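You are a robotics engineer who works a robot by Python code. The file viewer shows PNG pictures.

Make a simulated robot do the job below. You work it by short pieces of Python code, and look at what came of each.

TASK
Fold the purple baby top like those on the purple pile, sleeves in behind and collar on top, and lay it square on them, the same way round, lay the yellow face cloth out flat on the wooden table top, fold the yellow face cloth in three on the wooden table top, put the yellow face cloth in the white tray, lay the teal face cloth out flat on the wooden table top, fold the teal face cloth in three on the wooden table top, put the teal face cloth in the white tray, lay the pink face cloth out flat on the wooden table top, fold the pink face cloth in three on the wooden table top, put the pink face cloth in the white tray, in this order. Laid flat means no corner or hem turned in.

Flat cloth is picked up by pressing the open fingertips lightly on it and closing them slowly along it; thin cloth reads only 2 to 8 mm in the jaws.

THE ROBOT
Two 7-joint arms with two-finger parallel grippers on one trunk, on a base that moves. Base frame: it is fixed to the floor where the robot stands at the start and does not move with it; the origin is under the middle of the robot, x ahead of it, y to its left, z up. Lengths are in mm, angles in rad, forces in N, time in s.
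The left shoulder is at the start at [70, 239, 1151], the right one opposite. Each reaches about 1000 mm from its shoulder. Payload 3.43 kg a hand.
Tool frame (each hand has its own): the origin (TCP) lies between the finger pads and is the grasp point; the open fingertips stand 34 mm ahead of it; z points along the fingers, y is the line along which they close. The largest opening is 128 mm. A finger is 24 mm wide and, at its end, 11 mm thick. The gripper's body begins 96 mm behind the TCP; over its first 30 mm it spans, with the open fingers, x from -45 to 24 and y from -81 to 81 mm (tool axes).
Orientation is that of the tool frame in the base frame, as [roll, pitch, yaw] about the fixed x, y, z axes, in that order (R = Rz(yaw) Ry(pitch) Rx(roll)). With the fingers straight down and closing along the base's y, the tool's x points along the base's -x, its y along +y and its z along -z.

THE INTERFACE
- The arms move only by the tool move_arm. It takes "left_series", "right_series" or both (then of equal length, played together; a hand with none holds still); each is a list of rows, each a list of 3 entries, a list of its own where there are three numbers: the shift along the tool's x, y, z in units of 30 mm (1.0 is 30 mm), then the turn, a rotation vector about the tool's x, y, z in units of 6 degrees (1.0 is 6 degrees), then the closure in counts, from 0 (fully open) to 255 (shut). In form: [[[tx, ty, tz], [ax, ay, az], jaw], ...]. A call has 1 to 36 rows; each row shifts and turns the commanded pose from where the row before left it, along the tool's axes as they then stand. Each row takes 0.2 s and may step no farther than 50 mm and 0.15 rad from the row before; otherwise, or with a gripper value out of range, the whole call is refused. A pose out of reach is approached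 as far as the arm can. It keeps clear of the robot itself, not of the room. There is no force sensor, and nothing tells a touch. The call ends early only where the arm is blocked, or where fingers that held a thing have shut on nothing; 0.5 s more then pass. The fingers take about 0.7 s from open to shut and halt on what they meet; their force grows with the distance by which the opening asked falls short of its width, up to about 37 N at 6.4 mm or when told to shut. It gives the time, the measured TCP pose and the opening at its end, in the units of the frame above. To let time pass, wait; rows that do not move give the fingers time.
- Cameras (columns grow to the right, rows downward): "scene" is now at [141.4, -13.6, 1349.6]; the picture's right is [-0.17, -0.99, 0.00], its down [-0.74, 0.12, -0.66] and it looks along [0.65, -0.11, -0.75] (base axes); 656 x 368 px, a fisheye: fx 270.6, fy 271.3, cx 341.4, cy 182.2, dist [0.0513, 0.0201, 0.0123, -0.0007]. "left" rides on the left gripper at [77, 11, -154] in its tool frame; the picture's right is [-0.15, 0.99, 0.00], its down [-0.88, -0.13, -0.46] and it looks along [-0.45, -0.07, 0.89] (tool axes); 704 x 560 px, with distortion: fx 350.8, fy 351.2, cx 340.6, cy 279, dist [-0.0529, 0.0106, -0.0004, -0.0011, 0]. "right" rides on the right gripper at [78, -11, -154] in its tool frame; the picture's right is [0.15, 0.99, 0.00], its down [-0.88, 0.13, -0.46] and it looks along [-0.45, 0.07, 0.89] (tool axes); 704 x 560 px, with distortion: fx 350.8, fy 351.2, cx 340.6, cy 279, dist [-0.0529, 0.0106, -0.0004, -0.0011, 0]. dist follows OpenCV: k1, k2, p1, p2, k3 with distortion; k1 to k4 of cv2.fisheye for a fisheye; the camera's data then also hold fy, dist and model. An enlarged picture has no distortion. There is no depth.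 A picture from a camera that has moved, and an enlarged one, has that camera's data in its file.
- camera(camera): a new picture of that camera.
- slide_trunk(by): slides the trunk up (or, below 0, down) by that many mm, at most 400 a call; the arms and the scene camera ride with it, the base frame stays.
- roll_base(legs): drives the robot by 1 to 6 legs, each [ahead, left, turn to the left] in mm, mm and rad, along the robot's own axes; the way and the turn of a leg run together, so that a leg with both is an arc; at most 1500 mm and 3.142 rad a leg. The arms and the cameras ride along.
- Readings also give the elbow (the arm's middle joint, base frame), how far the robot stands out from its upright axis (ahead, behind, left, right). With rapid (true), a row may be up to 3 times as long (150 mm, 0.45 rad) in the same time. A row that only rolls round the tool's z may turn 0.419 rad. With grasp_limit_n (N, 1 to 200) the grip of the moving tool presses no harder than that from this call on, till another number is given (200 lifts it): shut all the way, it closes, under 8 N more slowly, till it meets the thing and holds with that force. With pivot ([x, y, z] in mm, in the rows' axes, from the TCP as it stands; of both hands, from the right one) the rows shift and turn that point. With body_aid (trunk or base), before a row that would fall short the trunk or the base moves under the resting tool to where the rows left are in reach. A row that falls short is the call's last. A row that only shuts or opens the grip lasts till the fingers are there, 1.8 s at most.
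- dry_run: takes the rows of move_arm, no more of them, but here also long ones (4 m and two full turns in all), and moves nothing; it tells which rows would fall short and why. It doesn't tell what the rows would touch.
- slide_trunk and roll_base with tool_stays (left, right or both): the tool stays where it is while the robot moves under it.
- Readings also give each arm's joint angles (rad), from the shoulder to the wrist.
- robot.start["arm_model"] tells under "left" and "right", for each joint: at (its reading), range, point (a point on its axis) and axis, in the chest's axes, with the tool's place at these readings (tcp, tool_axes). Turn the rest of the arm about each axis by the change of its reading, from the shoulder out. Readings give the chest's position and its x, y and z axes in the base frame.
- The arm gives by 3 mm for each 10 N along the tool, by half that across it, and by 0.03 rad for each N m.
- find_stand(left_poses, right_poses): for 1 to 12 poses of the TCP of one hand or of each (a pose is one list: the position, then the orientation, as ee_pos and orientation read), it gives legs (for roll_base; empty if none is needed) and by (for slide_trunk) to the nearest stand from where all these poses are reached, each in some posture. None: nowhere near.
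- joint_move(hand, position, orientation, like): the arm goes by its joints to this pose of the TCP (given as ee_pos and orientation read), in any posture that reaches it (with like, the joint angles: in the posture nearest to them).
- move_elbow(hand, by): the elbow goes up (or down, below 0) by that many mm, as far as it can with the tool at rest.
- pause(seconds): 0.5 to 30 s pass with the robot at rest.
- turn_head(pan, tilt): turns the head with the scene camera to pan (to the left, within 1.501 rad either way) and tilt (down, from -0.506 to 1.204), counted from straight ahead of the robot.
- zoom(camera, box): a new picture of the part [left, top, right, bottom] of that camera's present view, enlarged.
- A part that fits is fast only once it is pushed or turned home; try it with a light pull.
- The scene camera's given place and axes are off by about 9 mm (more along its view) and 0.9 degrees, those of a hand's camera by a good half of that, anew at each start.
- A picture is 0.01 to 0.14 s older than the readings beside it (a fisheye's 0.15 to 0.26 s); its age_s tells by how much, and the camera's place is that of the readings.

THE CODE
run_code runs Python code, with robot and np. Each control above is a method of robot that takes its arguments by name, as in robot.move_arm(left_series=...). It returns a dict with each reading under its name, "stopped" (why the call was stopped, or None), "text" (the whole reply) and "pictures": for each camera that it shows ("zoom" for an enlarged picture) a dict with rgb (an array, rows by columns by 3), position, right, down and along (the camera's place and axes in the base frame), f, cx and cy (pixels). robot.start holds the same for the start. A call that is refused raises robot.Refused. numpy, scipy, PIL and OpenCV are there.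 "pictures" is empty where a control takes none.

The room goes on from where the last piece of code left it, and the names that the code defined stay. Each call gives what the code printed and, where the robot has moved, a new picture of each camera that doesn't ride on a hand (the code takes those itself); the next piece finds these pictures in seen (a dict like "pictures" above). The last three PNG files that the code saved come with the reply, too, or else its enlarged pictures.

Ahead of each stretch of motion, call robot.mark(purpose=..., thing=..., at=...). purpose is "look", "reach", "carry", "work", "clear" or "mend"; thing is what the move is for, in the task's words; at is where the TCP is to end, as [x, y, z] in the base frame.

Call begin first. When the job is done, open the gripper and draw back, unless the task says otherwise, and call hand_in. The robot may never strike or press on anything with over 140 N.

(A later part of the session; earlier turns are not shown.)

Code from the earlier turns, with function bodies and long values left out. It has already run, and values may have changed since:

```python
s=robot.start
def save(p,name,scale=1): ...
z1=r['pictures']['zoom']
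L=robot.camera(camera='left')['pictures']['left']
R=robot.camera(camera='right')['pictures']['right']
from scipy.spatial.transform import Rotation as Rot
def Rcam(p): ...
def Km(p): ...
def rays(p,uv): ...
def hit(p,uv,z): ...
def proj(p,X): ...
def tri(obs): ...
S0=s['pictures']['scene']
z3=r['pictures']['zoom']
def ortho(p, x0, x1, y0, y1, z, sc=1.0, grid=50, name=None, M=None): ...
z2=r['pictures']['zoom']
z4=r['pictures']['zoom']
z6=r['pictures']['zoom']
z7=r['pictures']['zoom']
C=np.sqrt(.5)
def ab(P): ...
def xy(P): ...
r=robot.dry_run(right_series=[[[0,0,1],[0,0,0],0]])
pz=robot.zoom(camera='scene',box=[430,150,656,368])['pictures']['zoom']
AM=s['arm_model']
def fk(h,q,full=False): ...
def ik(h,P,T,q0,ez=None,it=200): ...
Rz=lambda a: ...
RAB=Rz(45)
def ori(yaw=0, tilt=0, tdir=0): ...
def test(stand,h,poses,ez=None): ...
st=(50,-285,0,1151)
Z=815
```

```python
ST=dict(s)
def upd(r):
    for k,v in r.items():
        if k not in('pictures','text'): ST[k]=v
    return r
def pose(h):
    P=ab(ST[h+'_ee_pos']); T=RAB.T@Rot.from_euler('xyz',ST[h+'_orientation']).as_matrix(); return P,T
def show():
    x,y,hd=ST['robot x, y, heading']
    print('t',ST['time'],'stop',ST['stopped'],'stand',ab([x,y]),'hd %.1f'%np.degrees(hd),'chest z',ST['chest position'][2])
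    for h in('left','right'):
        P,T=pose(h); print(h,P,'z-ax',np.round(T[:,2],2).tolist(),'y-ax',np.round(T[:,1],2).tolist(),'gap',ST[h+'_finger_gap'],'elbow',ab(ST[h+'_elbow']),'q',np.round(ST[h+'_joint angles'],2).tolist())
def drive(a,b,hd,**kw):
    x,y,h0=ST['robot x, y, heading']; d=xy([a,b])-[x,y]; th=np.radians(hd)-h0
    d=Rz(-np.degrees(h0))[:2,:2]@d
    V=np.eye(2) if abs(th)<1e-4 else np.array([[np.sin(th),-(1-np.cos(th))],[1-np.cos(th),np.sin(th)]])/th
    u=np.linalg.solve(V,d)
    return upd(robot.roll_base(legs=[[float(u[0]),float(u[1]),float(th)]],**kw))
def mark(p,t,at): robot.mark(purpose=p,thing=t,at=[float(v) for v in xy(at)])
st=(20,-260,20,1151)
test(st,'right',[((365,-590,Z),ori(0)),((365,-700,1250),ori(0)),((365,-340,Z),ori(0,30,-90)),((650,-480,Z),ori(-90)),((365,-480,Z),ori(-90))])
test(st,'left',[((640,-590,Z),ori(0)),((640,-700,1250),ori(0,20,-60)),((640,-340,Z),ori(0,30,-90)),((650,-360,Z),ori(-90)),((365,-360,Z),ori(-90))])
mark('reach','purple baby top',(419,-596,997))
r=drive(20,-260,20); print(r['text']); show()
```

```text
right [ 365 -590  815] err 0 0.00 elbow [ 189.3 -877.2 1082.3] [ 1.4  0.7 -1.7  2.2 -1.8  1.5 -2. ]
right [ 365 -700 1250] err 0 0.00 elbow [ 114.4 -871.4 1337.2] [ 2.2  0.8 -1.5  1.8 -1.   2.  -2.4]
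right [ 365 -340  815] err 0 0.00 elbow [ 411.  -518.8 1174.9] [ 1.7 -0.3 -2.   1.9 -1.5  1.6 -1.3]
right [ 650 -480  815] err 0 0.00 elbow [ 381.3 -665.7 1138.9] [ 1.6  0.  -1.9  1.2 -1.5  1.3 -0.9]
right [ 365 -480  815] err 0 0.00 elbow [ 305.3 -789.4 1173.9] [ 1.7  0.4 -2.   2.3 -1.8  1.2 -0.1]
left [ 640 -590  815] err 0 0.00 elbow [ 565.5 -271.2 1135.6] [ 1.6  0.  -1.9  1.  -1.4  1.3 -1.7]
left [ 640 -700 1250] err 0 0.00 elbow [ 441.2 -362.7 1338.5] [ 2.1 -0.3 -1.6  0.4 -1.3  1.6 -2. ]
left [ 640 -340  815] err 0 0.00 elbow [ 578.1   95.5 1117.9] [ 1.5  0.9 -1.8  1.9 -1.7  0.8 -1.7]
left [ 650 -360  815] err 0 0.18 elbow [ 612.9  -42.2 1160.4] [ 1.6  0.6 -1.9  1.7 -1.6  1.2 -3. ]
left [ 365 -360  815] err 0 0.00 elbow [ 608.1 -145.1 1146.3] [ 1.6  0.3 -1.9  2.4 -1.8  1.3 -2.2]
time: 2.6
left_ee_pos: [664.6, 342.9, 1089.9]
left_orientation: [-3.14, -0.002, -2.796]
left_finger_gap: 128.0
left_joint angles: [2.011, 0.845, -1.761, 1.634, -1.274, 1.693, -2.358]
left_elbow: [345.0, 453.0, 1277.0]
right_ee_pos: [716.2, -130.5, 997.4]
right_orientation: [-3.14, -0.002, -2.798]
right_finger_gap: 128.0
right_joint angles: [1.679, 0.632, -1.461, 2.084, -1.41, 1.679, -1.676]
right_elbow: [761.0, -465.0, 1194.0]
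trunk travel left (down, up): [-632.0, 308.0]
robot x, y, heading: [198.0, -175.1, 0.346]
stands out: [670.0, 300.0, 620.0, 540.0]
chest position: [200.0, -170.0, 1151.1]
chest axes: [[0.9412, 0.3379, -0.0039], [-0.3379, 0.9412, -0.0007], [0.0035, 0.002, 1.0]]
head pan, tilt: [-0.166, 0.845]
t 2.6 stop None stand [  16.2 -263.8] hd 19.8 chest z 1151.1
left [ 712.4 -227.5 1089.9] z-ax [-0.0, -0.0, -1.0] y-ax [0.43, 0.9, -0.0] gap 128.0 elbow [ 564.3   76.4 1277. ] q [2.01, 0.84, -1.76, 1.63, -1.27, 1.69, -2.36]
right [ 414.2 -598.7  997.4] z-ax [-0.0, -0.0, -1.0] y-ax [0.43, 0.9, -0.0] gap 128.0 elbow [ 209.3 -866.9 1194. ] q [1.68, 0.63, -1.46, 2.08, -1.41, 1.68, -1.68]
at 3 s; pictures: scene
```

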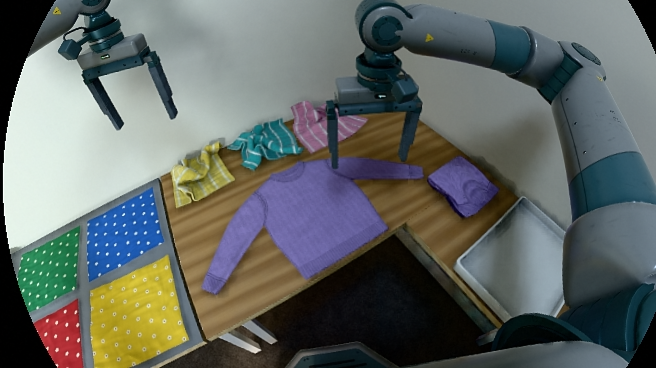

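```python
MAB=np.array([[C,-C,0],[C,C,0]])
def zoomat(cam,ref,P,half):
    uv=proj(ref,xy(P))[0]; H,W=ref['rgb'].shape[:2]
    box=[max(0,uv[0]-half),max(0,uv[1]-half),min(W,uv[0]+half),min(H,uv[1]+half)]
    return robot.zoom(camera=cam,box=[int(round(v)) for v in box])['pictures']['zoom']
def top(p,a0,a1,b0,b1,z,sc,name,grid=50): return ortho(p,a0,a1,b0,b1,z,sc,grid,name,MAB)
S1=seen['scene']
zp=zoomat('scene',S1,(335,-910,800),42); save(zp,'a.png',1.5)
top(zp,200,460,-1040,-780,808,3.5,'b.png',20)
zt=zoomat('scene',S1,(500,-510,782),125)
top(zt,300,760,-900,-130,782,1.5,'c.png',50)
L1=robot.camera(camera='left')['pictures']['left']; R1=robot.camera(camera='right')['pictures']['right']
```

```text
at 3 s; pictures: a.png, b.png, c.png
```

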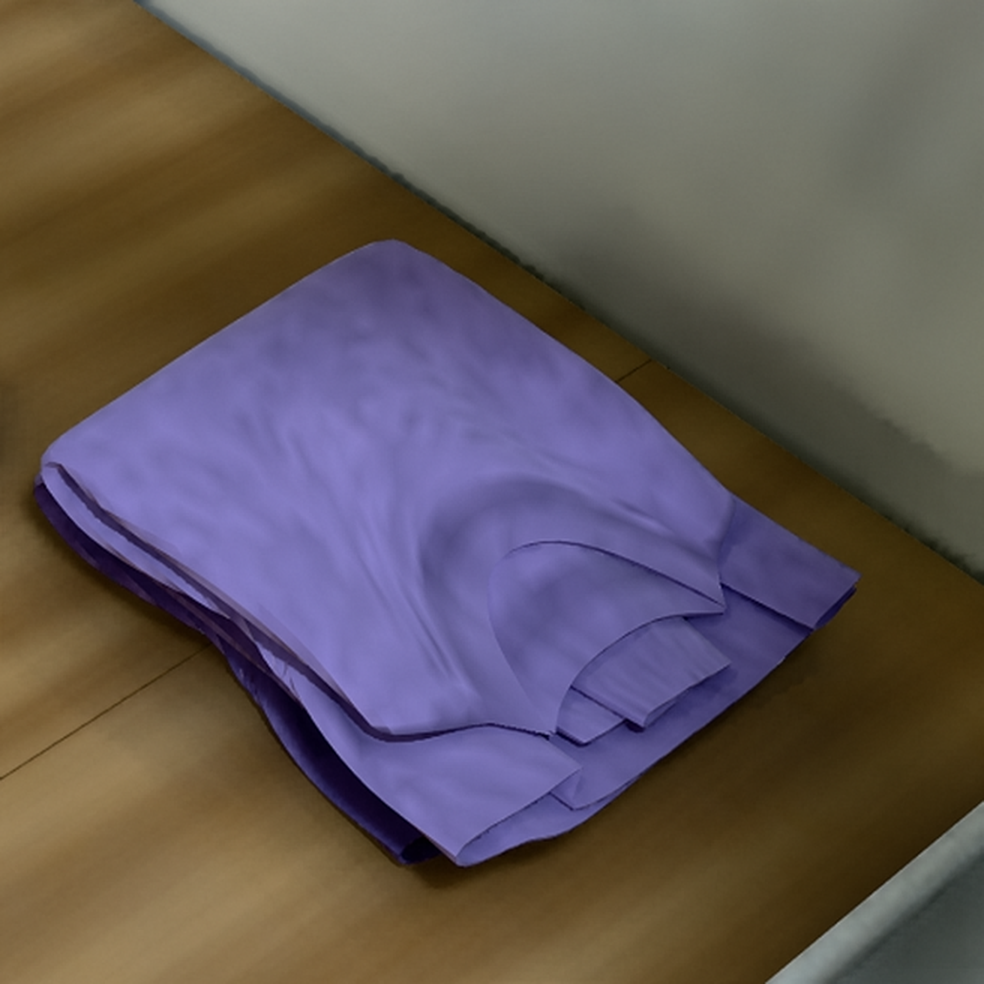

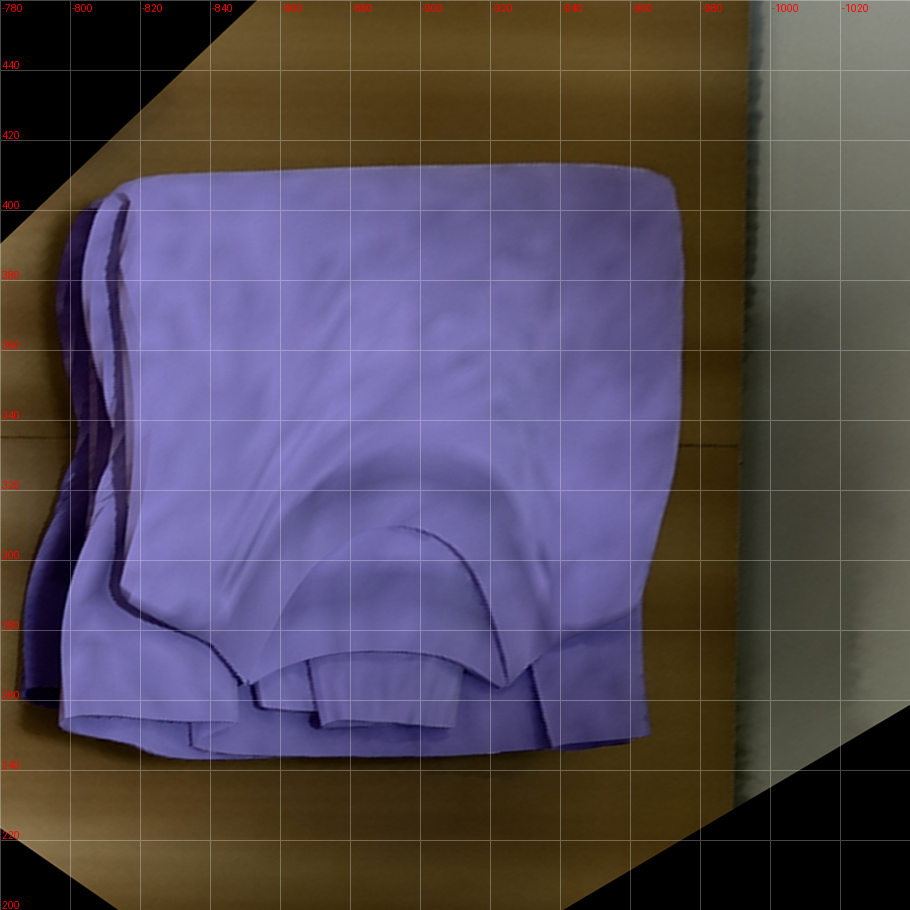

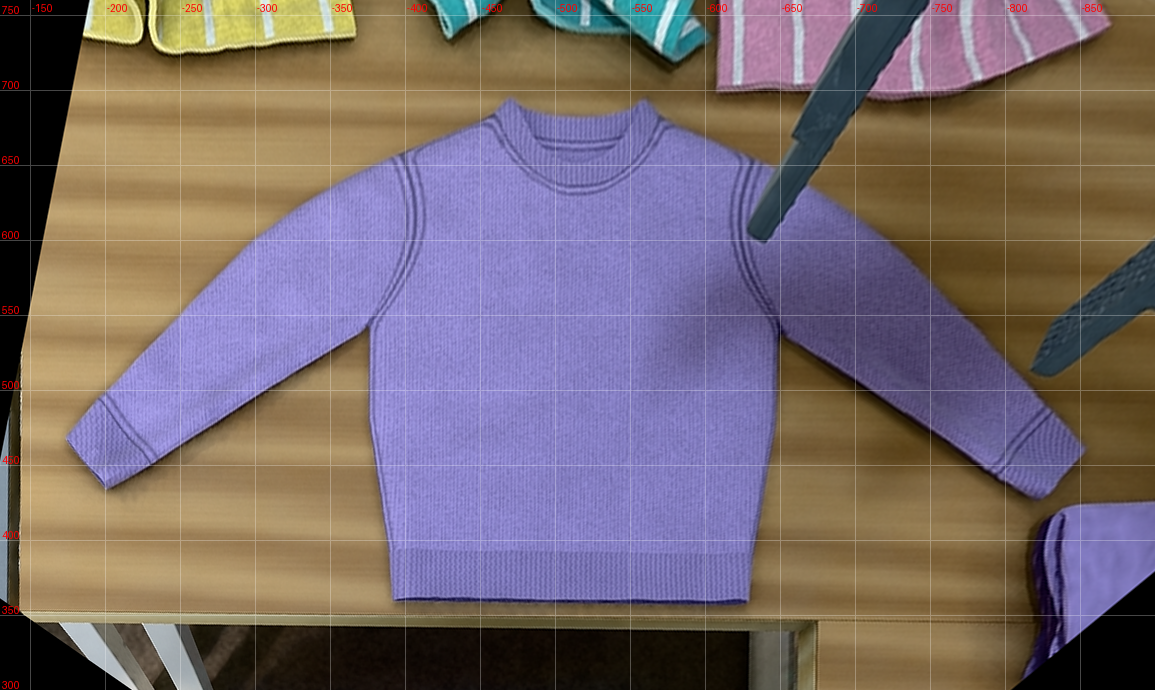

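```python
save(L1,'a.png',1.5); save(R1,'b.png',1.5)
print('pile corner',ab(tri([(z2,(906/1.5,338/1.5)),(zp,(858/1.5,572/1.5))])[0]))
print('pile neck',ab(tri([(z2,(790/1.5,405/1.5)),(zp,(724/1.5,608/1.5))])[0]))
print('pile neck',ab(tri([(z2,(668/1.5,547/1.5)),(zp,(552/1.5,735/1.5))])[0]))
print('pile corner',ab(tri([(z2,(622/1.5,684/1.5)),(zp,(456/1.5,858/1.5))])[0]))
print('seam',ab(tri([(z2,(60,511)),(S1,(405,223))])[0]))
save(zt,'c.png',1.5)
```

```text
pile corner [ 248.5 -958.7  814.4]
pile neck [ 263.3 -925.4  807.4]
pile neck [ 262.1 -843.3  815.4]
pile corner [ 252.6 -796.1  810.8]
seam [ 298.  -600.4  902.5]
at 3 s; pictures: a.png, b.png, c.png
```

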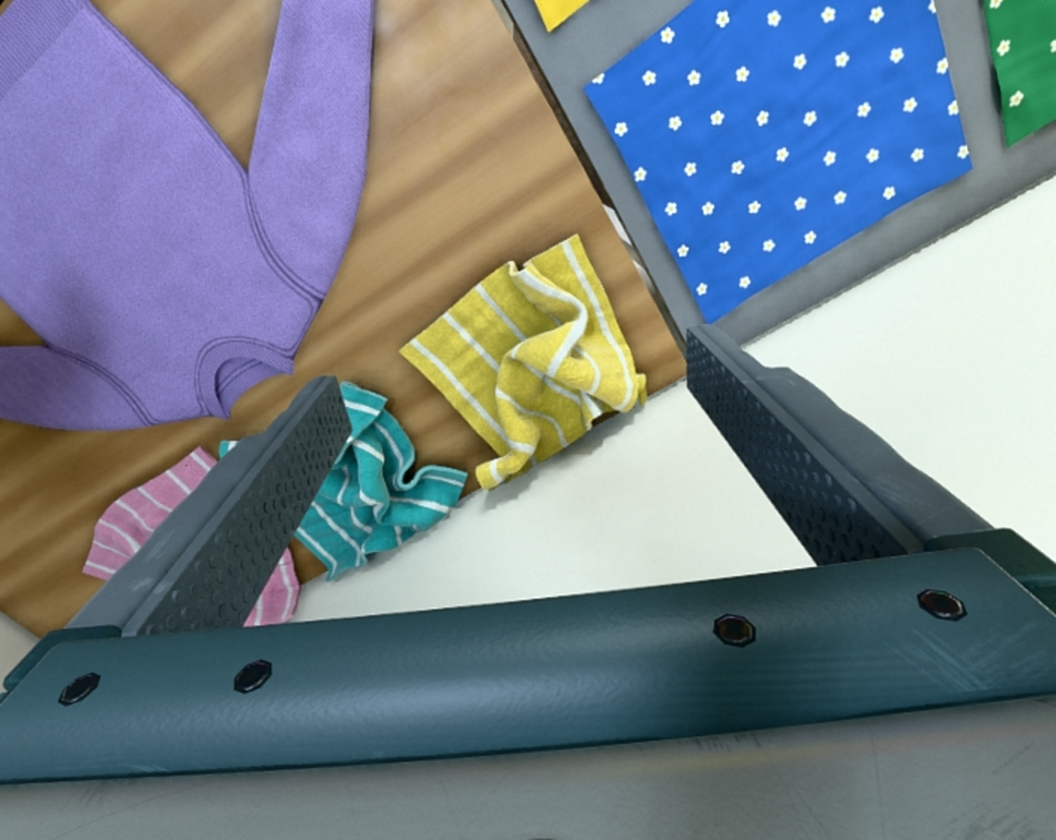

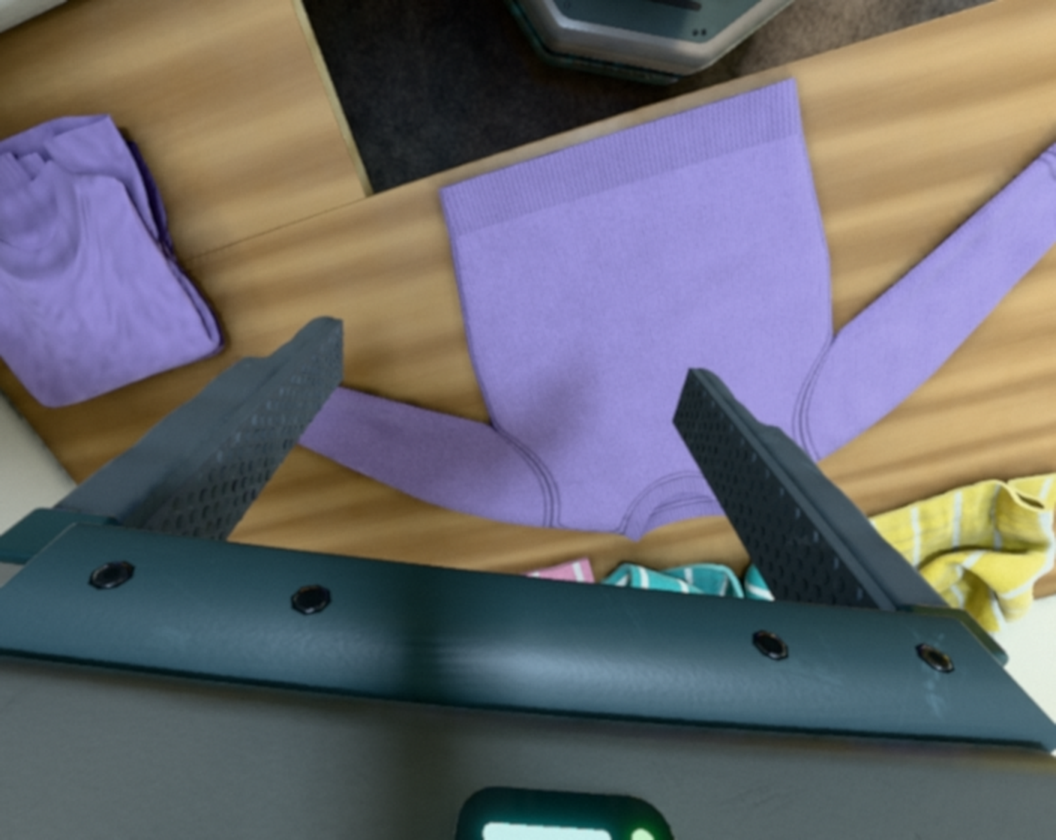

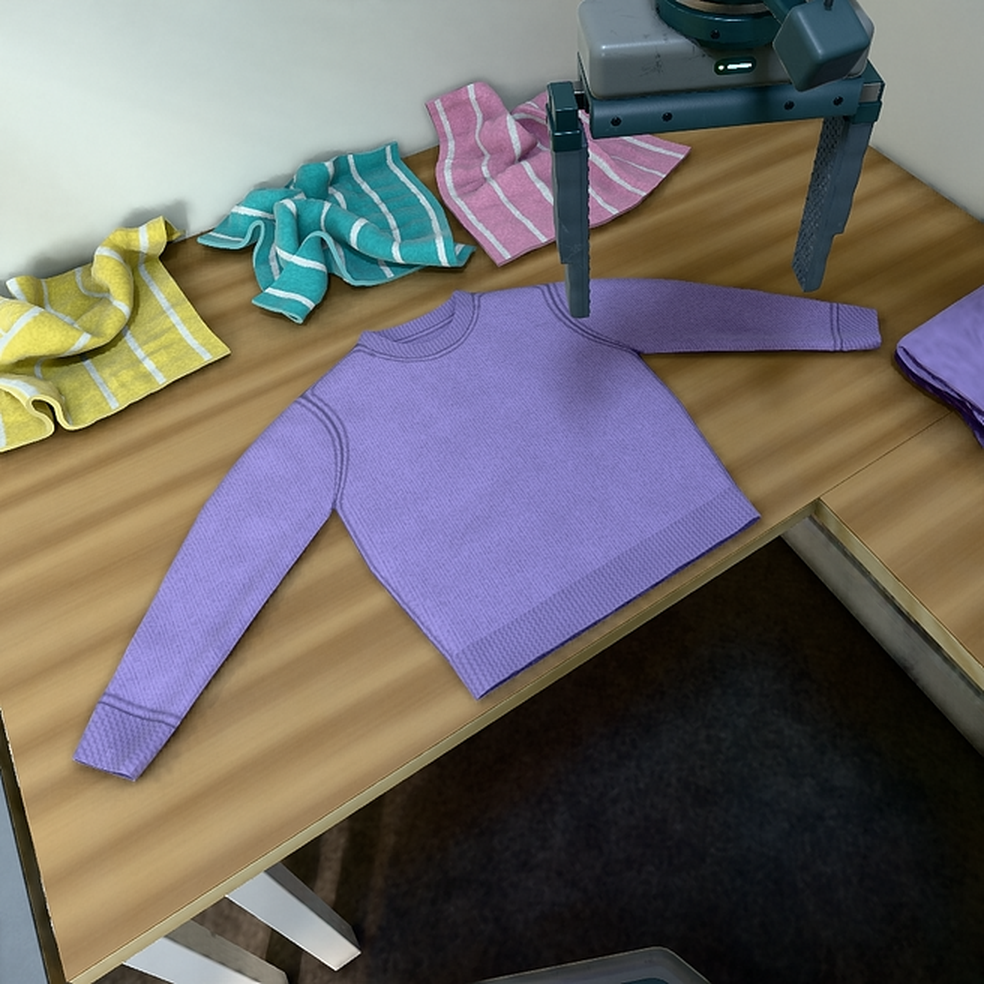

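```python
from scipy.optimize import least_squares
def corr(p,e):
    q=dict(p); Rc=Rcam(p).T
    q['position']=np.array(p['position'])+Rc@e[:3]
    Rn=Rc@Rot.from_rotvec(e[3:6]).as_matrix()
    q['right'],q['down'],q['along']=Rn[:,0],Rn[:,1],Rn[:,2]; return q
def shift(p,o,c):
    q=dict(p); Rr=Rot.from_euler('z',o[2]).as_matrix(); c=np.array([c[0],c[1],0])
    q['position']=Rr@(np.array(p['position'])-c)+c+[o[0],o[1],0]
    for k in('right','down','along'): q[k]=Rr@np.array(p[k])
    return q
k=1.5
V={'z4':(z4,'scene',0,1.5),'z7':(z7,'scene',0,1.5),'L':(L,'left',0,1),'z6':(z6,'left',0,1.3),'R':(R,'right',0,1),'zt':(zt,'scene',1,1.5),'L1':(L1,'left',1,1.5),'R1':(R1,'right',1,1.5)}
OB=[(2,{'z4':(42,943),'L':(217,34),'R':(655,173),'zt':(72,760)}),
(2,{'z4':(152,937),'L':(175,35),'R':(622,164),'zt':(135,780)}),
(2,{'z4':(603,698),'L':(60,141),'R':(434,212),'zt':(479,698),'R1':(794,78)}),
(2,{'z4':(884,392),'L':(13,272),'R':(275,319),'zt':(762,517),'R1':(441,189)}),
(2,{'z4':(283,538),'L':(192,211),'zt':(334,509),'L1':(248,174),'R1':(833,337)}),
(2,{'zt':(640,353),'L1':(48,346),'R1':(491,425)}),
(2,{'z4':(214,308),'zt':(360,331),'L1':(294,373),'z6':(608,388)}),
(2,{'z4':(332,226),'zt':(457,290),'L1':(228,418),'R1':(638,541),'z6':(439,605)}),
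(3,{'z7':(502,642),'L':(311,282),'zt':(230,353),'L1':(399,350)}),
(2,{'z4':(384,180),'L':(217,371),'zt':(499,265),'L1':(200,446),'R1':(588,558)}),
(0,{'z4':(944,358),'R':(241,329),'zt':(818,498),'R1':(364,197)})]
cams=['scene','left','right']
def unpack(x): return {c:x[6*i:6*i+6] for i,c in enumerate(cams)},x[18:21],x[21],x[22:].reshape(-1,2)
def res(x):
    E,o,zt_,Pp=unpack(x); out=[]
    for (dz,ob),P in zip(OB,Pp):
        for n,uv in ob.items():
            p,c,stn,sc=V[n]; q=corr(p,E[c])
            if stn==0: q=shift(q,o,(0,0))
            out+=list((proj(q,[P[0],P[1],zt_+dz])[0]-np.array(uv)/sc+(0.5-0.5/sc))/(1.0*p['f']/350))
    for c,f in zip(cams,(1,.55,.55)): out+=list(E[c][:3]/(5.5*f))+list(E[c][3:]/(0.009*f))
    out+=list(o/[3,3,.005])
    return np.array(out)
P0=[hit(V[list(ob)[0]][0],np.array(list(ob.values())[0])/V[list(ob)[0]][3],782)[0,:2] for _,ob in OB]
sol=least_squares(res,np.r_[np.zeros(21),782,np.ravel(P0)],x_scale='jac')
E,o,ZT,Pp=unpack(sol.x); cov=np.linalg.inv(sol.jac.T@sol.jac)
print('ZT',ZT,np.sqrt(cov[21,21]),'rms',np.sqrt(np.mean(sol.fun**2)),'odo',o[:2],np.degrees(o[2]))
for c in cams: print(c,E[c][:3],np.round(np.degrees(E[c][3:]),2).tolist())
print(ab(Pp))
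```

```text
ZT 769.0409938859315 4.318988482601455 rms 0.6287706031962806 odo [ 0.2 -1. ] 0.03468265124679943
scene [ 1.1  5.3 -2.8] [-0.42, 0.17, -0.25]
left [-0.6 -0.4  1.1] [0.14, 0.08, -0.11]
right [ 0.3  2.6 -0.5] [-0.24, -0.05, 0.21]
[[ 460.9 -169.3]
 [ 425.7 -197.6]
 [ 351.8 -392. ]
 [ 350.1 -628.8]
 [ 535.6 -374.2]
 [ 531.6 -651.1]
 [ 688.8 -466.6]
 [ 687.2 -558.2]
 [ 727.8 -364.8]
 [ 694.2 -608.2]
 [ 339.  -678.9]]
at 3 s; pictures: none, as the robot has not moved
```

```python
from scipy.interpolate import PchipInterpolator, CubicSpline
from scipy.spatial.transform import Slerp
CMD={h:[*pose(h),128.] for h in('left','right')}
def sync(h):
    P,T=pose(h); CMD[h][0]=P; CMD[h][1]=T
def jaw(g): return int(round(np.clip(255*(1-g/128.),0,255)))
def build(way,start=None):
    # way: {hand:[(rows, P, T, gap), ...]} ; None keeps the value; smooth monotone spline through the waypoints, at rest at both ends
    out={};ends={};tr={}
    for h,ws in way.items():
        P,T,g=(start or CMD)[h]; ts=[0];Ps=[np.array(P,float)];Ts=[T];gs=[g]
        for n,p,t,gg in ws:
            ts.append(ts[-1]+n);Ps.append(Ps[-1] if p is None else np.array(p,float));Ts.append(Ts[-1] if t is None else t);gs.append(gs[-1] if gg is None else gg)
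        ts=np.array(ts,float);N=int(ts[-1]);u=np.arange(N+1)
        def sp(Y):
            Y=np.array(Y,float); d=PchipInterpolator(ts,Y,axis=0).derivative()(ts)
            d[0]=0.45*(Y[1]-Y[0])/(ts[1]-ts[0]); d[-1]=0.3*(Y[-1]-Y[-2])/(ts[-1]-ts[-2])
            from scipy.interpolate import CubicHermiteSpline
            return CubicHermiteSpline(ts,Y,d,axis=0)(u)
        PP=sp(Ps)
        rv=[Rot.from_matrix(t@Ts[len(Ts)//2].T).as_rotvec() for t in Ts]
        TT=[Rot.from_rotvec(v).as_matrix()@Ts[len(Ts)//2] for v in sp(rv)]
        G=np.interp(u,ts,gs); rows=[]
        for i in range(N):
            t=TT[i].T@(PP[i+1]-PP[i]); r_=Rot.from_matrix(TT[i].T@TT[i+1]).as_rotvec()
            rows.append([(t/30).tolist(),(np.degrees(r_)/6).tolist(),jaw(G[i+1])])
        out[h+'_series']=rows; ends[h]=[PP[-1],TT[-1],gs[-1]]; tr[h]=(PP,TT)
    n=max(len(v) for v in out.values())
    for k_,v in out.items():
        while len(v)<n: v.append([[0,0,0],[0,0,0],v[-1][2]])
    return out,ends,tr
def lim(out):
    return {k_:(len(v),round(max(np.linalg.norm(r_[0])*30 for r_ in v),1),round(max(np.radians(np.linalg.norm(r_[1])*6) for r_ in v),3)) for k_,v in out.items()}
def dry(*ways):
    st_=dict(CMD); tot={}
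    for w in ways:
        out,ends,_=build(w,st_); print(lim(out)); st_={**st_,**ends}
        n=len(next(iter(out.values())))
        for h in('left','right'):
            tot.setdefault(h+'_series',[]).extend(out.get(h+'_series',[[[0,0,0],[0,0,0],jaw(st_[h][2])]]*n))
    # thin out to at most 36 rows
    n=len(tot['left_series']); m=int(np.ceil(n/36))
    if m>1:
        for k_,v in tot.items():
            nv=[]
            for i in range(0,n,m):
                Rr=np.eye(3);t=np.zeros(3)
                for r_ in v[i:i+m]: t=t+Rr@np.array(r_[0]); Rr=Rr@Rot.from_rotvec(np.radians(np.array(r_[1])*6.)).as_matrix()
                nv.append([t.tolist(),(np.degrees(Rot.from_matrix(Rr).as_rotvec())/6).tolist(),r_[2]])
            tot[k_]=nv
    print('dry (x%d):'%m,robot.dry_run(**tot)['text'])
def go(way,quiet=False,**kw):
    out,ends,_=build(way); r=upd(robot.move_arm(**out,**kw)); CMD.update(ends)
    if r['stopped'] or 'short' in r['text']: print('!!',r['text'])
    if not quiet: show()
    for h in way:
        P,T=pose(h); print('  dev',h,P-CMD[h][0],'rot %.3f'%np.linalg.norm(Rot.from_matrix(T@CMD[h][1].T).as_rotvec()),'gap',ST[h+'_finger_gap'])
    return r
def cam(c): return corr(robot.camera(camera=c)['pictures'][c],E[c])
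ZT=769.
w1={'left':[(12,(645,-594,ZT+34+50),ori(0),38)],'right':[(12,(371,-594,ZT+34+50),ori(0),38)]}
Tt=ori(0,45,-90)
w2={'left':[(4,(645,-594,ZT+34),None,None),(14,(645,-720,ZT+470),Tt,None),(16,(645,-360,ZT+45),Tt,None)],'right':[(4,(371,-594,ZT+34),None,None),(14,(371,-720,ZT+470),Tt,None),(16,(371,-360,ZT+45),Tt,None)]}
dry(w1); dry(w1,w2)
```

```text
{'left_series': (12, np.float64(48.2), np.float64(0.048)), 'right_series': (12, np.float64(16.5), np.float64(0.048))}
dry (x1): every row is in reach
{'left_series': (12, np.float64(48.2), np.float64(0.048)), 'right_series': (12, np.float64(16.5), np.float64(0.048))}
{'left_series': (34, np.float64(49.7), np.float64(0.084)), 'right_series': (34, np.float64(49.7), np.float64(0.084))}
dry (x2): every row is in reach
at 3 s; pictures: scene
```

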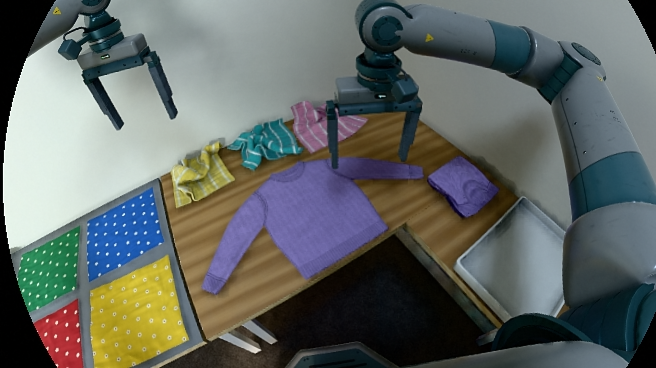

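```python
mark('reach','purple baby top',(371,-594,ZT+31))
r=go(w1)
L2r=robot.camera(camera='left')['pictures']['left']; R2r=robot.camera(camera='right')['pictures']['right']
save(L2r,'a.png',1.5); save(R2r,'b.png',1.5)
```

```text
t 6.3 stop None stand [  16.1 -263.8] hd 19.9 chest z 1150.6
left [ 644.2 -594.7  853.6] z-ax [-0.0, 0.0, -1.0] y-ax [-0.0, 1.0, 0.0] gap 38.1 elbow [ 565. -268. 1160.] q [1.61, 0.04, -1.84, 1.06, -1.4, 1.35, -1.7]
right [ 370.1 -594.7  853.5] z-ax [0.0, -0.0, -1.0] y-ax [-0.0, 1.0, -0.0] gap 38.1 elbow [ 188.2 -878.3 1104. ] q [1.44, 0.69, -1.59, 2.24, -1.72, 1.55, -2.03]
  dev left [-0.8 -0.7  0.6] rot 0.003 gap 38.1
  dev right [-0.9 -0.7  0.5] rot 0.003 gap 38.1
at 6 s; pictures: scene, a.png, b.png
```

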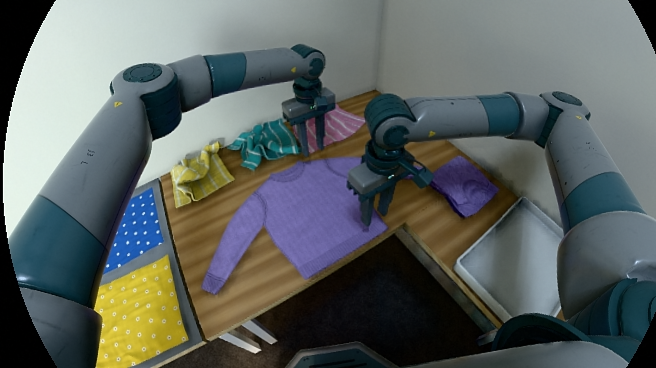

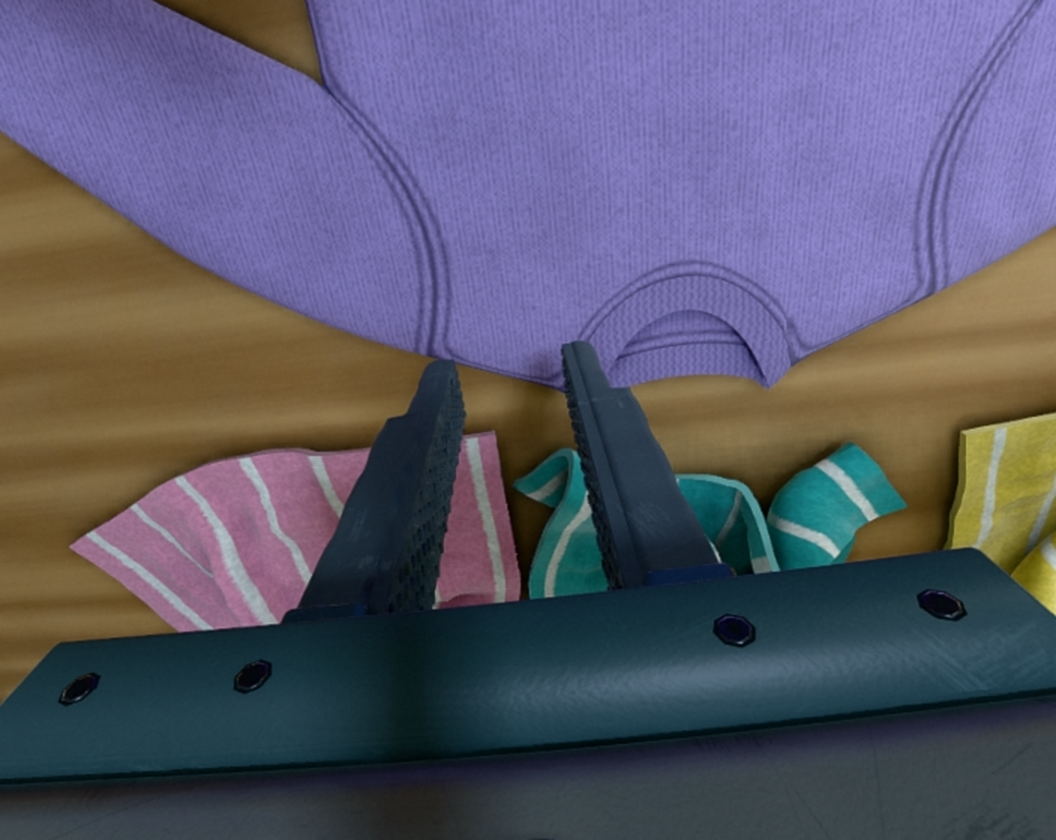

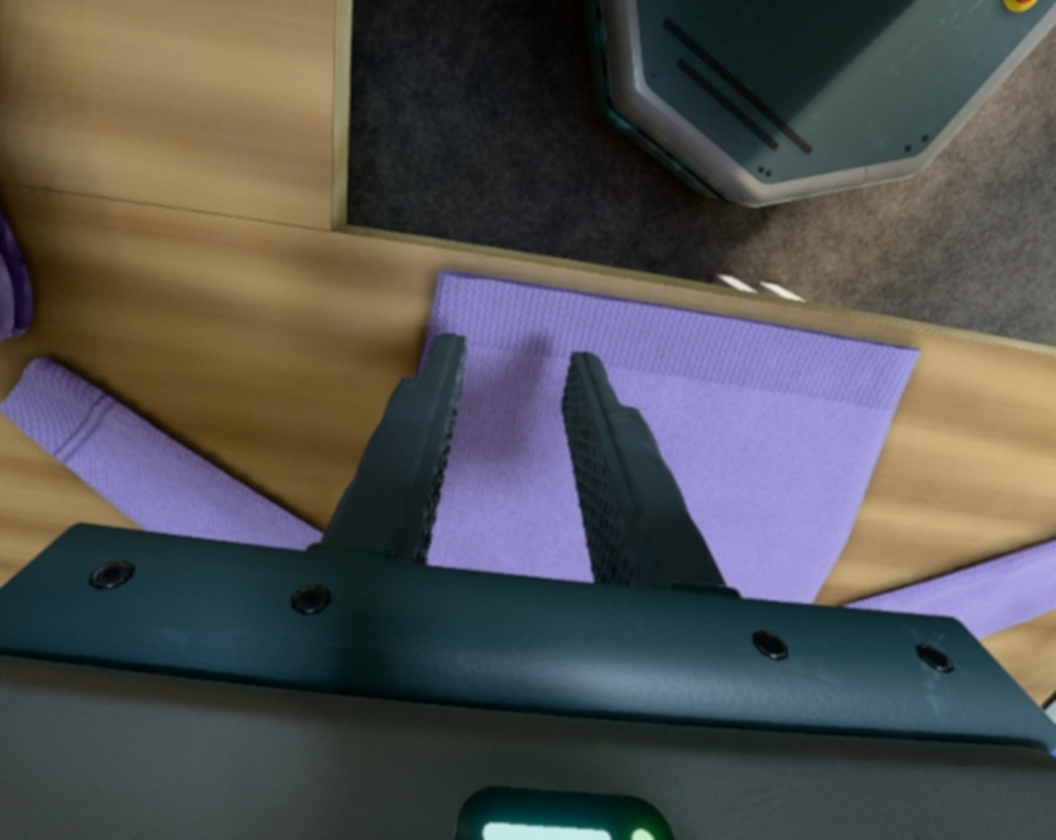

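```python
V['L2']=(L2r,'left',1,1.5); V['R2']=(R2r,'right',1,1.5)
OB[2][1]['R2']=(919,350); OB[3][1]['R2']=(440,271); OB[4][1]['R2']=(828,607); OB[10][1]['R2']=(333,229)
OB[5][1]['L2']=(325,84); OB[6][1]['L2']=(768,388); OB[8][1]['L2']=(962,430); OB[9][1]['L2']=(495,432)
del OB[4][1]['R2']
OB.append((2,{'L2':(69,547),'zt':(690,147),'L1':(83,572),'z7':(905,360)}))
OB.append((2,{'R2':(40,357),'zt':(882,346)}))
P0=[hit(V[list(ob)[0]][0],np.array(list(ob.values())[0])/V[list(ob)[0]][3],770)[0,:2] for _,ob in OB]
sol=least_squares(res,np.r_[np.zeros(21),770,np.ravel(P0)],x_scale='jac',loss='soft_l1')
E,o,ZT,Pp=unpack(sol.x); cov=np.linalg.inv(sol.jac.T@sol.jac)
print('ZT',ZT,np.sqrt(cov[21,21]),'rms',np.sqrt(np.mean(sol.fun**2)),np.abs(sol.fun).max(),'odo',o[:2],np.degrees(o[2]))
for c in cams: print(c,E[c][:3],np.round(np.degrees(E[c][3:]),2).tolist())
print(ab(Pp))
a_=top(corr(L2r,E['left']),520,740,-720,-420,ZT+2,3,'a.png',20)
a_=top(corr(R2r,E['right']),280,500,-720,-380,ZT+2,3,'b.png',20)
```

```text
ZT 765.2476748951294 2.8740218029739992 rms 0.6773539182138028 2.404776388657409 odo [-0.4 -0.2] 0.007906314945915207
scene [ 2.   6.5 -3. ] [-0.42, 0.25, -0.16]
left [-0.8  1.6  2.1] [0.21, 0.14, -0.02]
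right [-0.2  3.4 -0.1] [-0.1, -0.31, 0.17]
[[ 461.4 -169.3]
 [ 426.2 -197.4]
 [ 351.4 -393.1]
 [ 349.2 -631.8]
 [ 536.2 -375.5]
 [ 532.6 -653.1]
 [ 690.2 -470.6]
 [ 688.6 -560.9]
 [ 729.2 -365.5]
 [ 695.1 -611. ]
 [ 337.9 -681.5]
 [ 735.9 -877.2]
 [ 419.3 -831.4]]
at 6 s; pictures: a.png, b.png
```

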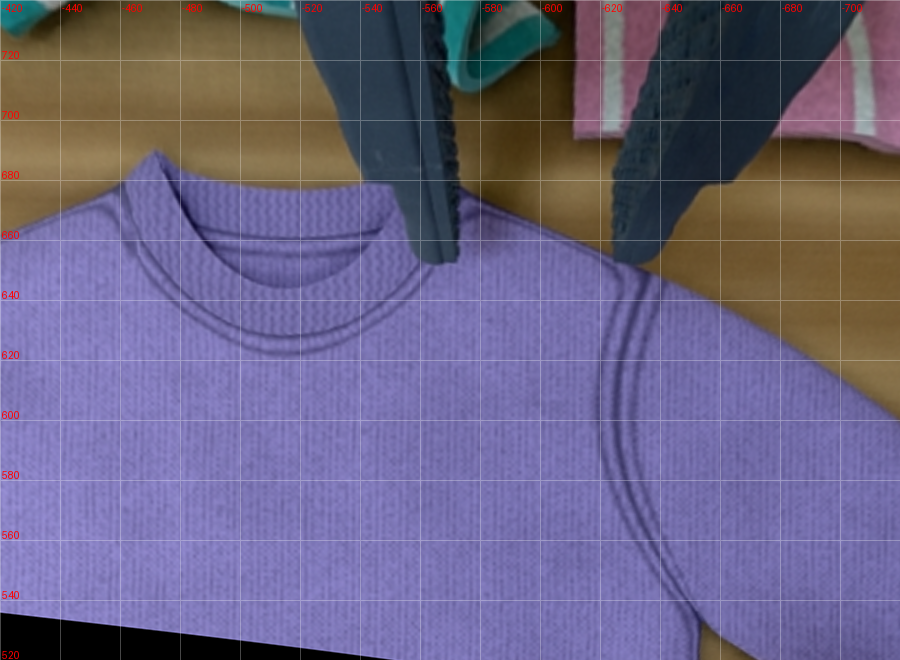

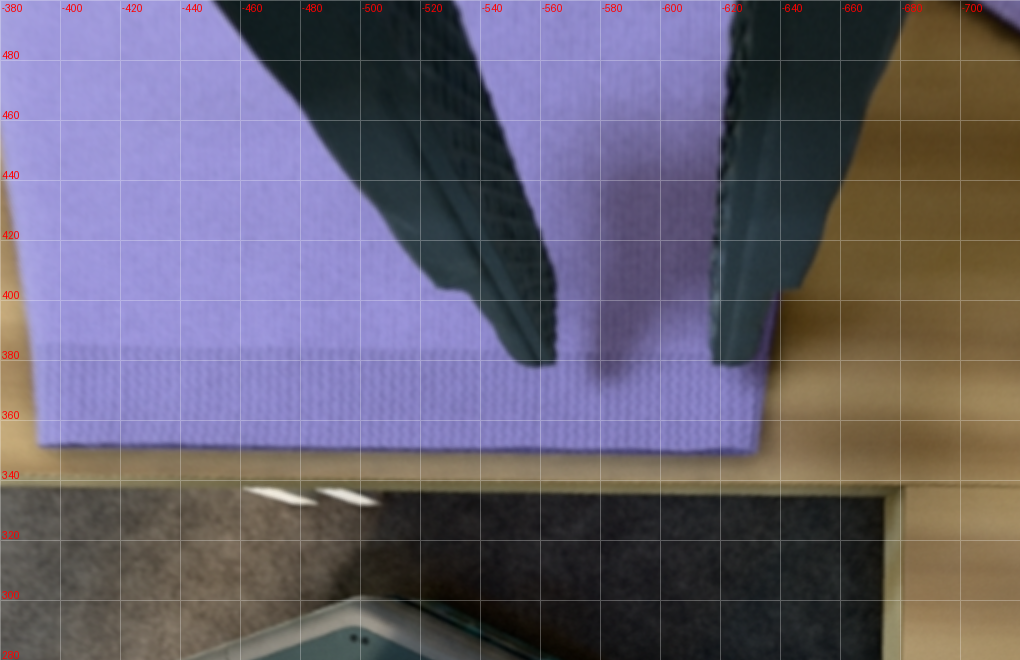

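```python
r=go({'left':[(4,(643,-595,802),None,None)],'right':[(4,(368,-592,802),None,None)]})
def dz(h): return pose(h)[0][2]-CMD[h][0][2]
for i in range(4):
    w={h:[(1,CMD[h][0]-[0,0,2.5],None,None)] for h in('left','right') if dz(h)<1.6}
    if not w: break
    r=go(w,quiet=True); print({h:(round(CMD[h][0][2],1),round(pose(h)[0][2],1)) for h in CMD})
```

```text
t 7.7 stop None stand [  16.1 -263.8] hd 19.9 chest z 1151.7
left [ 641.9 -595.1  802.9] z-ax [-0.0, 0.0, -1.0] y-ax [-0.0, 1.0, 0.0] gap 38.1 elbow [ 561.4 -274.4 1129. ] q [1.54, 0.03, -1.87, 1.03, -1.44, 1.3, -1.7]
right [ 367.2 -591.8  802.6] z-ax [-0.0, -0.0, -1.0] y-ax [-0.0, 1.0, -0.0] gap 38.1 elbow [ 186.  -874.7 1075. ] q [1.36, 0.68, -1.66, 2.21, -1.84, 1.5, -2.04]
  dev left [-1.1 -0.1  0.9] rot 0.003 gap 38.1
  dev right [-0.8  0.2  0.6] rot 0.003 gap 38.1
  dev left [-0.9 -0.9  1. ] rot 0.004 gap 38.1
  dev right [-0.4  0.2  1.1] rot 0.002 gap 38.1
{'left': (np.float64(799.5), np.float64(800.5)), 'right': (np.float64(799.5), np.float64(800.6))}
  dev left [-0.4 -0.8  1.2] rot 0.004 gap 38.1
  dev right [-0.6 -0.1  0.6] rot 0.002 gap 38.1
{'left': (np.float64(797.0), np.float64(798.2)), 'right': (np.float64(797.0), np.float64(797.6))}
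  dev left [-1.  -0.3  1.8] rot 0.004 gap 38.1
  dev right [-0.6  0.2  2.3] rot 0.002 gap 38.1
{'left': (np.float64(794.5), np.float64(796.3)), 'right': (np.float64(794.5), np.float64(796.8))}
at 10 s; pictures: scene
```

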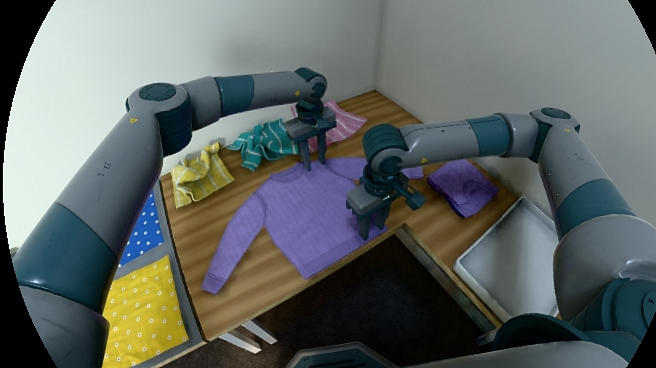

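```python
r=go({'left':[(1,(643,-595,793.5),None,None),(7,None,None,0),(1,None,None,0)],'right':[(1,(368,-592,794),None,None),(7,None,None,0),(1,None,None,0)]})
def look(names=('left','right'),box=(230,150,450,330)):
    for c,n in zip(names,('a.png','b.png')):
        save(robot.zoom(camera=c,box=list(box))['pictures']['zoom'],n,1)
look()
```

```text
t 17.9 stop None stand [  16.1 -263.8] hd 19.8 chest z 1151.7
left [ 642.3 -595.8  796.2] z-ax [-0.0, 0.01, -1.0] y-ax [-0.0, 1.0, 0.01] gap 3.5 elbow [ 559.3 -277.9 1124. ] q [1.53, 0.02, -1.87, 1.01, -1.45, 1.29, -1.72]
right [ 367.9 -592.5  796.7] z-ax [-0.0, 0.01, -1.0] y-ax [-0.0, 1.0, 0.01] gap 3.3 elbow [ 184.6 -874.7 1071. ] q [1.35, 0.68, -1.66, 2.2, -1.85, 1.49, -2.05]
  dev left [-0.7 -0.8  2.7] rot 0.006 gap 3.5
  dev right [-0.1 -0.5  2.7] rot 0.006 gap 3.3
at 18 s; pictures: scene, a.png, b.png
```

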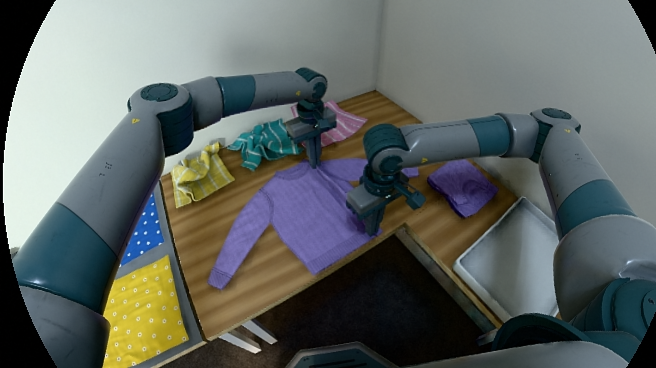

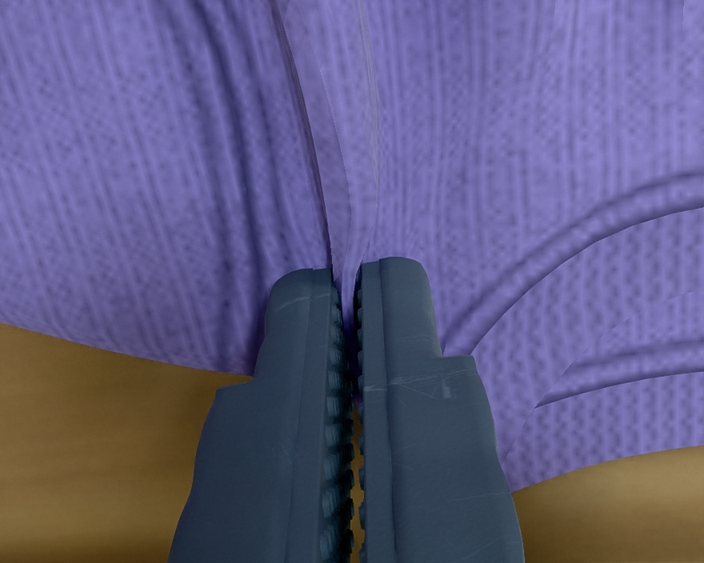

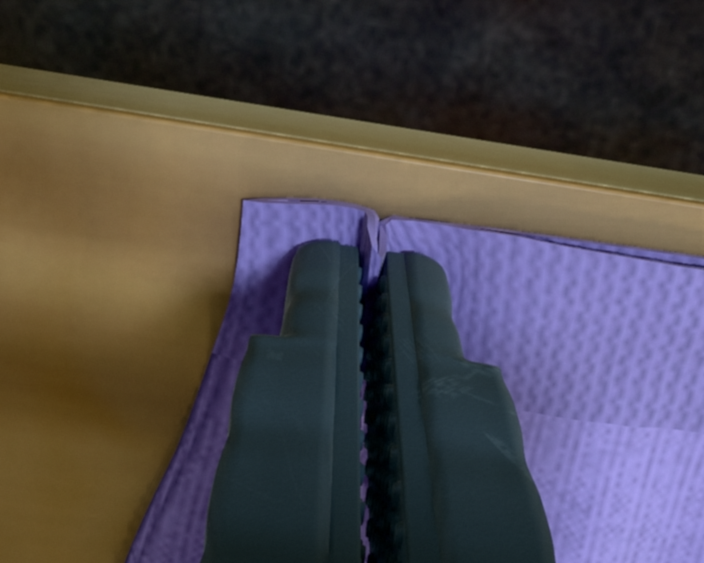

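```python
ZT=762.
def W(n,a,b,h,T,g=None): return (n,np.array([a,b,ZT+h])-34*T[:,2],T,g)
def tipof(h):
    P,T=pose(h); return P+34*T[:,2]-[0,0,ZT]
T0=ori(0); Tt=ori(0,45,-90)
w={'left':[W(4,644,-597,50,T0),W(8,644,-640,270,ori(0,22,-90)),W(9,644,-745,445,Tt)],'right':[W(4,367,-595,50,T0),W(8,367,-640,270,ori(0,22,-90)),W(9,367,-745,445,Tt)]}
dry(w)
mark('work','purple baby top',(367,-720,1230))
r=go(w)
```

```text
{'left_series': (21, np.float64(31.4), np.float64(0.064)), 'right_series': (21, np.float64(31.4), np.float64(0.064))}
dry (x1): every row is in reach
t 22.9 stop None stand [  16.1 -263.8] hd 19.9 chest z 1151.0
left [ 642.8 -721.3 1231.6] z-ax [0.0, -0.71, -0.71] y-ax [0.0, 0.71, -0.71] gap 3.3 elbow [ 550.8 -242.5 1293. ] q [1.9, 0.09, -1.43, 0.99, -1.25, 1.11, -1.76]
right [ 366.4 -721.5 1231.5] z-ax [0.0, -0.7, -0.71] y-ax [-0.0, 0.71, -0.7] gap 3.3 elbow [ 103.2 -756.6 1478. ] q [2.59, 0.48, -2.12, 2.05, -1.32, 1.82, -2.39]
  dev left [-1.2 -0.4  0.6] rot 0.003 gap 3.3
  dev right [-0.6 -0.6  0.5] rot 0.005 gap 3.3
at 23 s; pictures: scene
```

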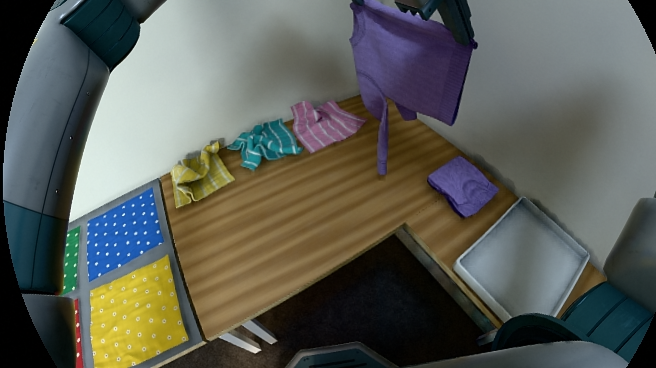

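```python
def zs(box,name=None,sc=1.4):
    p=corr(robot.zoom(camera='scene',box=[int(v) for v in box])['pictures']['zoom'],E['scene'])
    if name: save(p,name,sc)
    return p
zh=zs((320,0,500,185),'a.png')
zc=zs((165,85,375,215),'b.png')
print(ab(hit(corr(seen['scene'],E['scene']),[(382,175)],ZT)))
Rr=cam('right'); save(Rr,'c.png')
```

```text
[[ 501.5 -739.6  762. ]]
at 25 s; pictures: a.png, b.png, c.png
```

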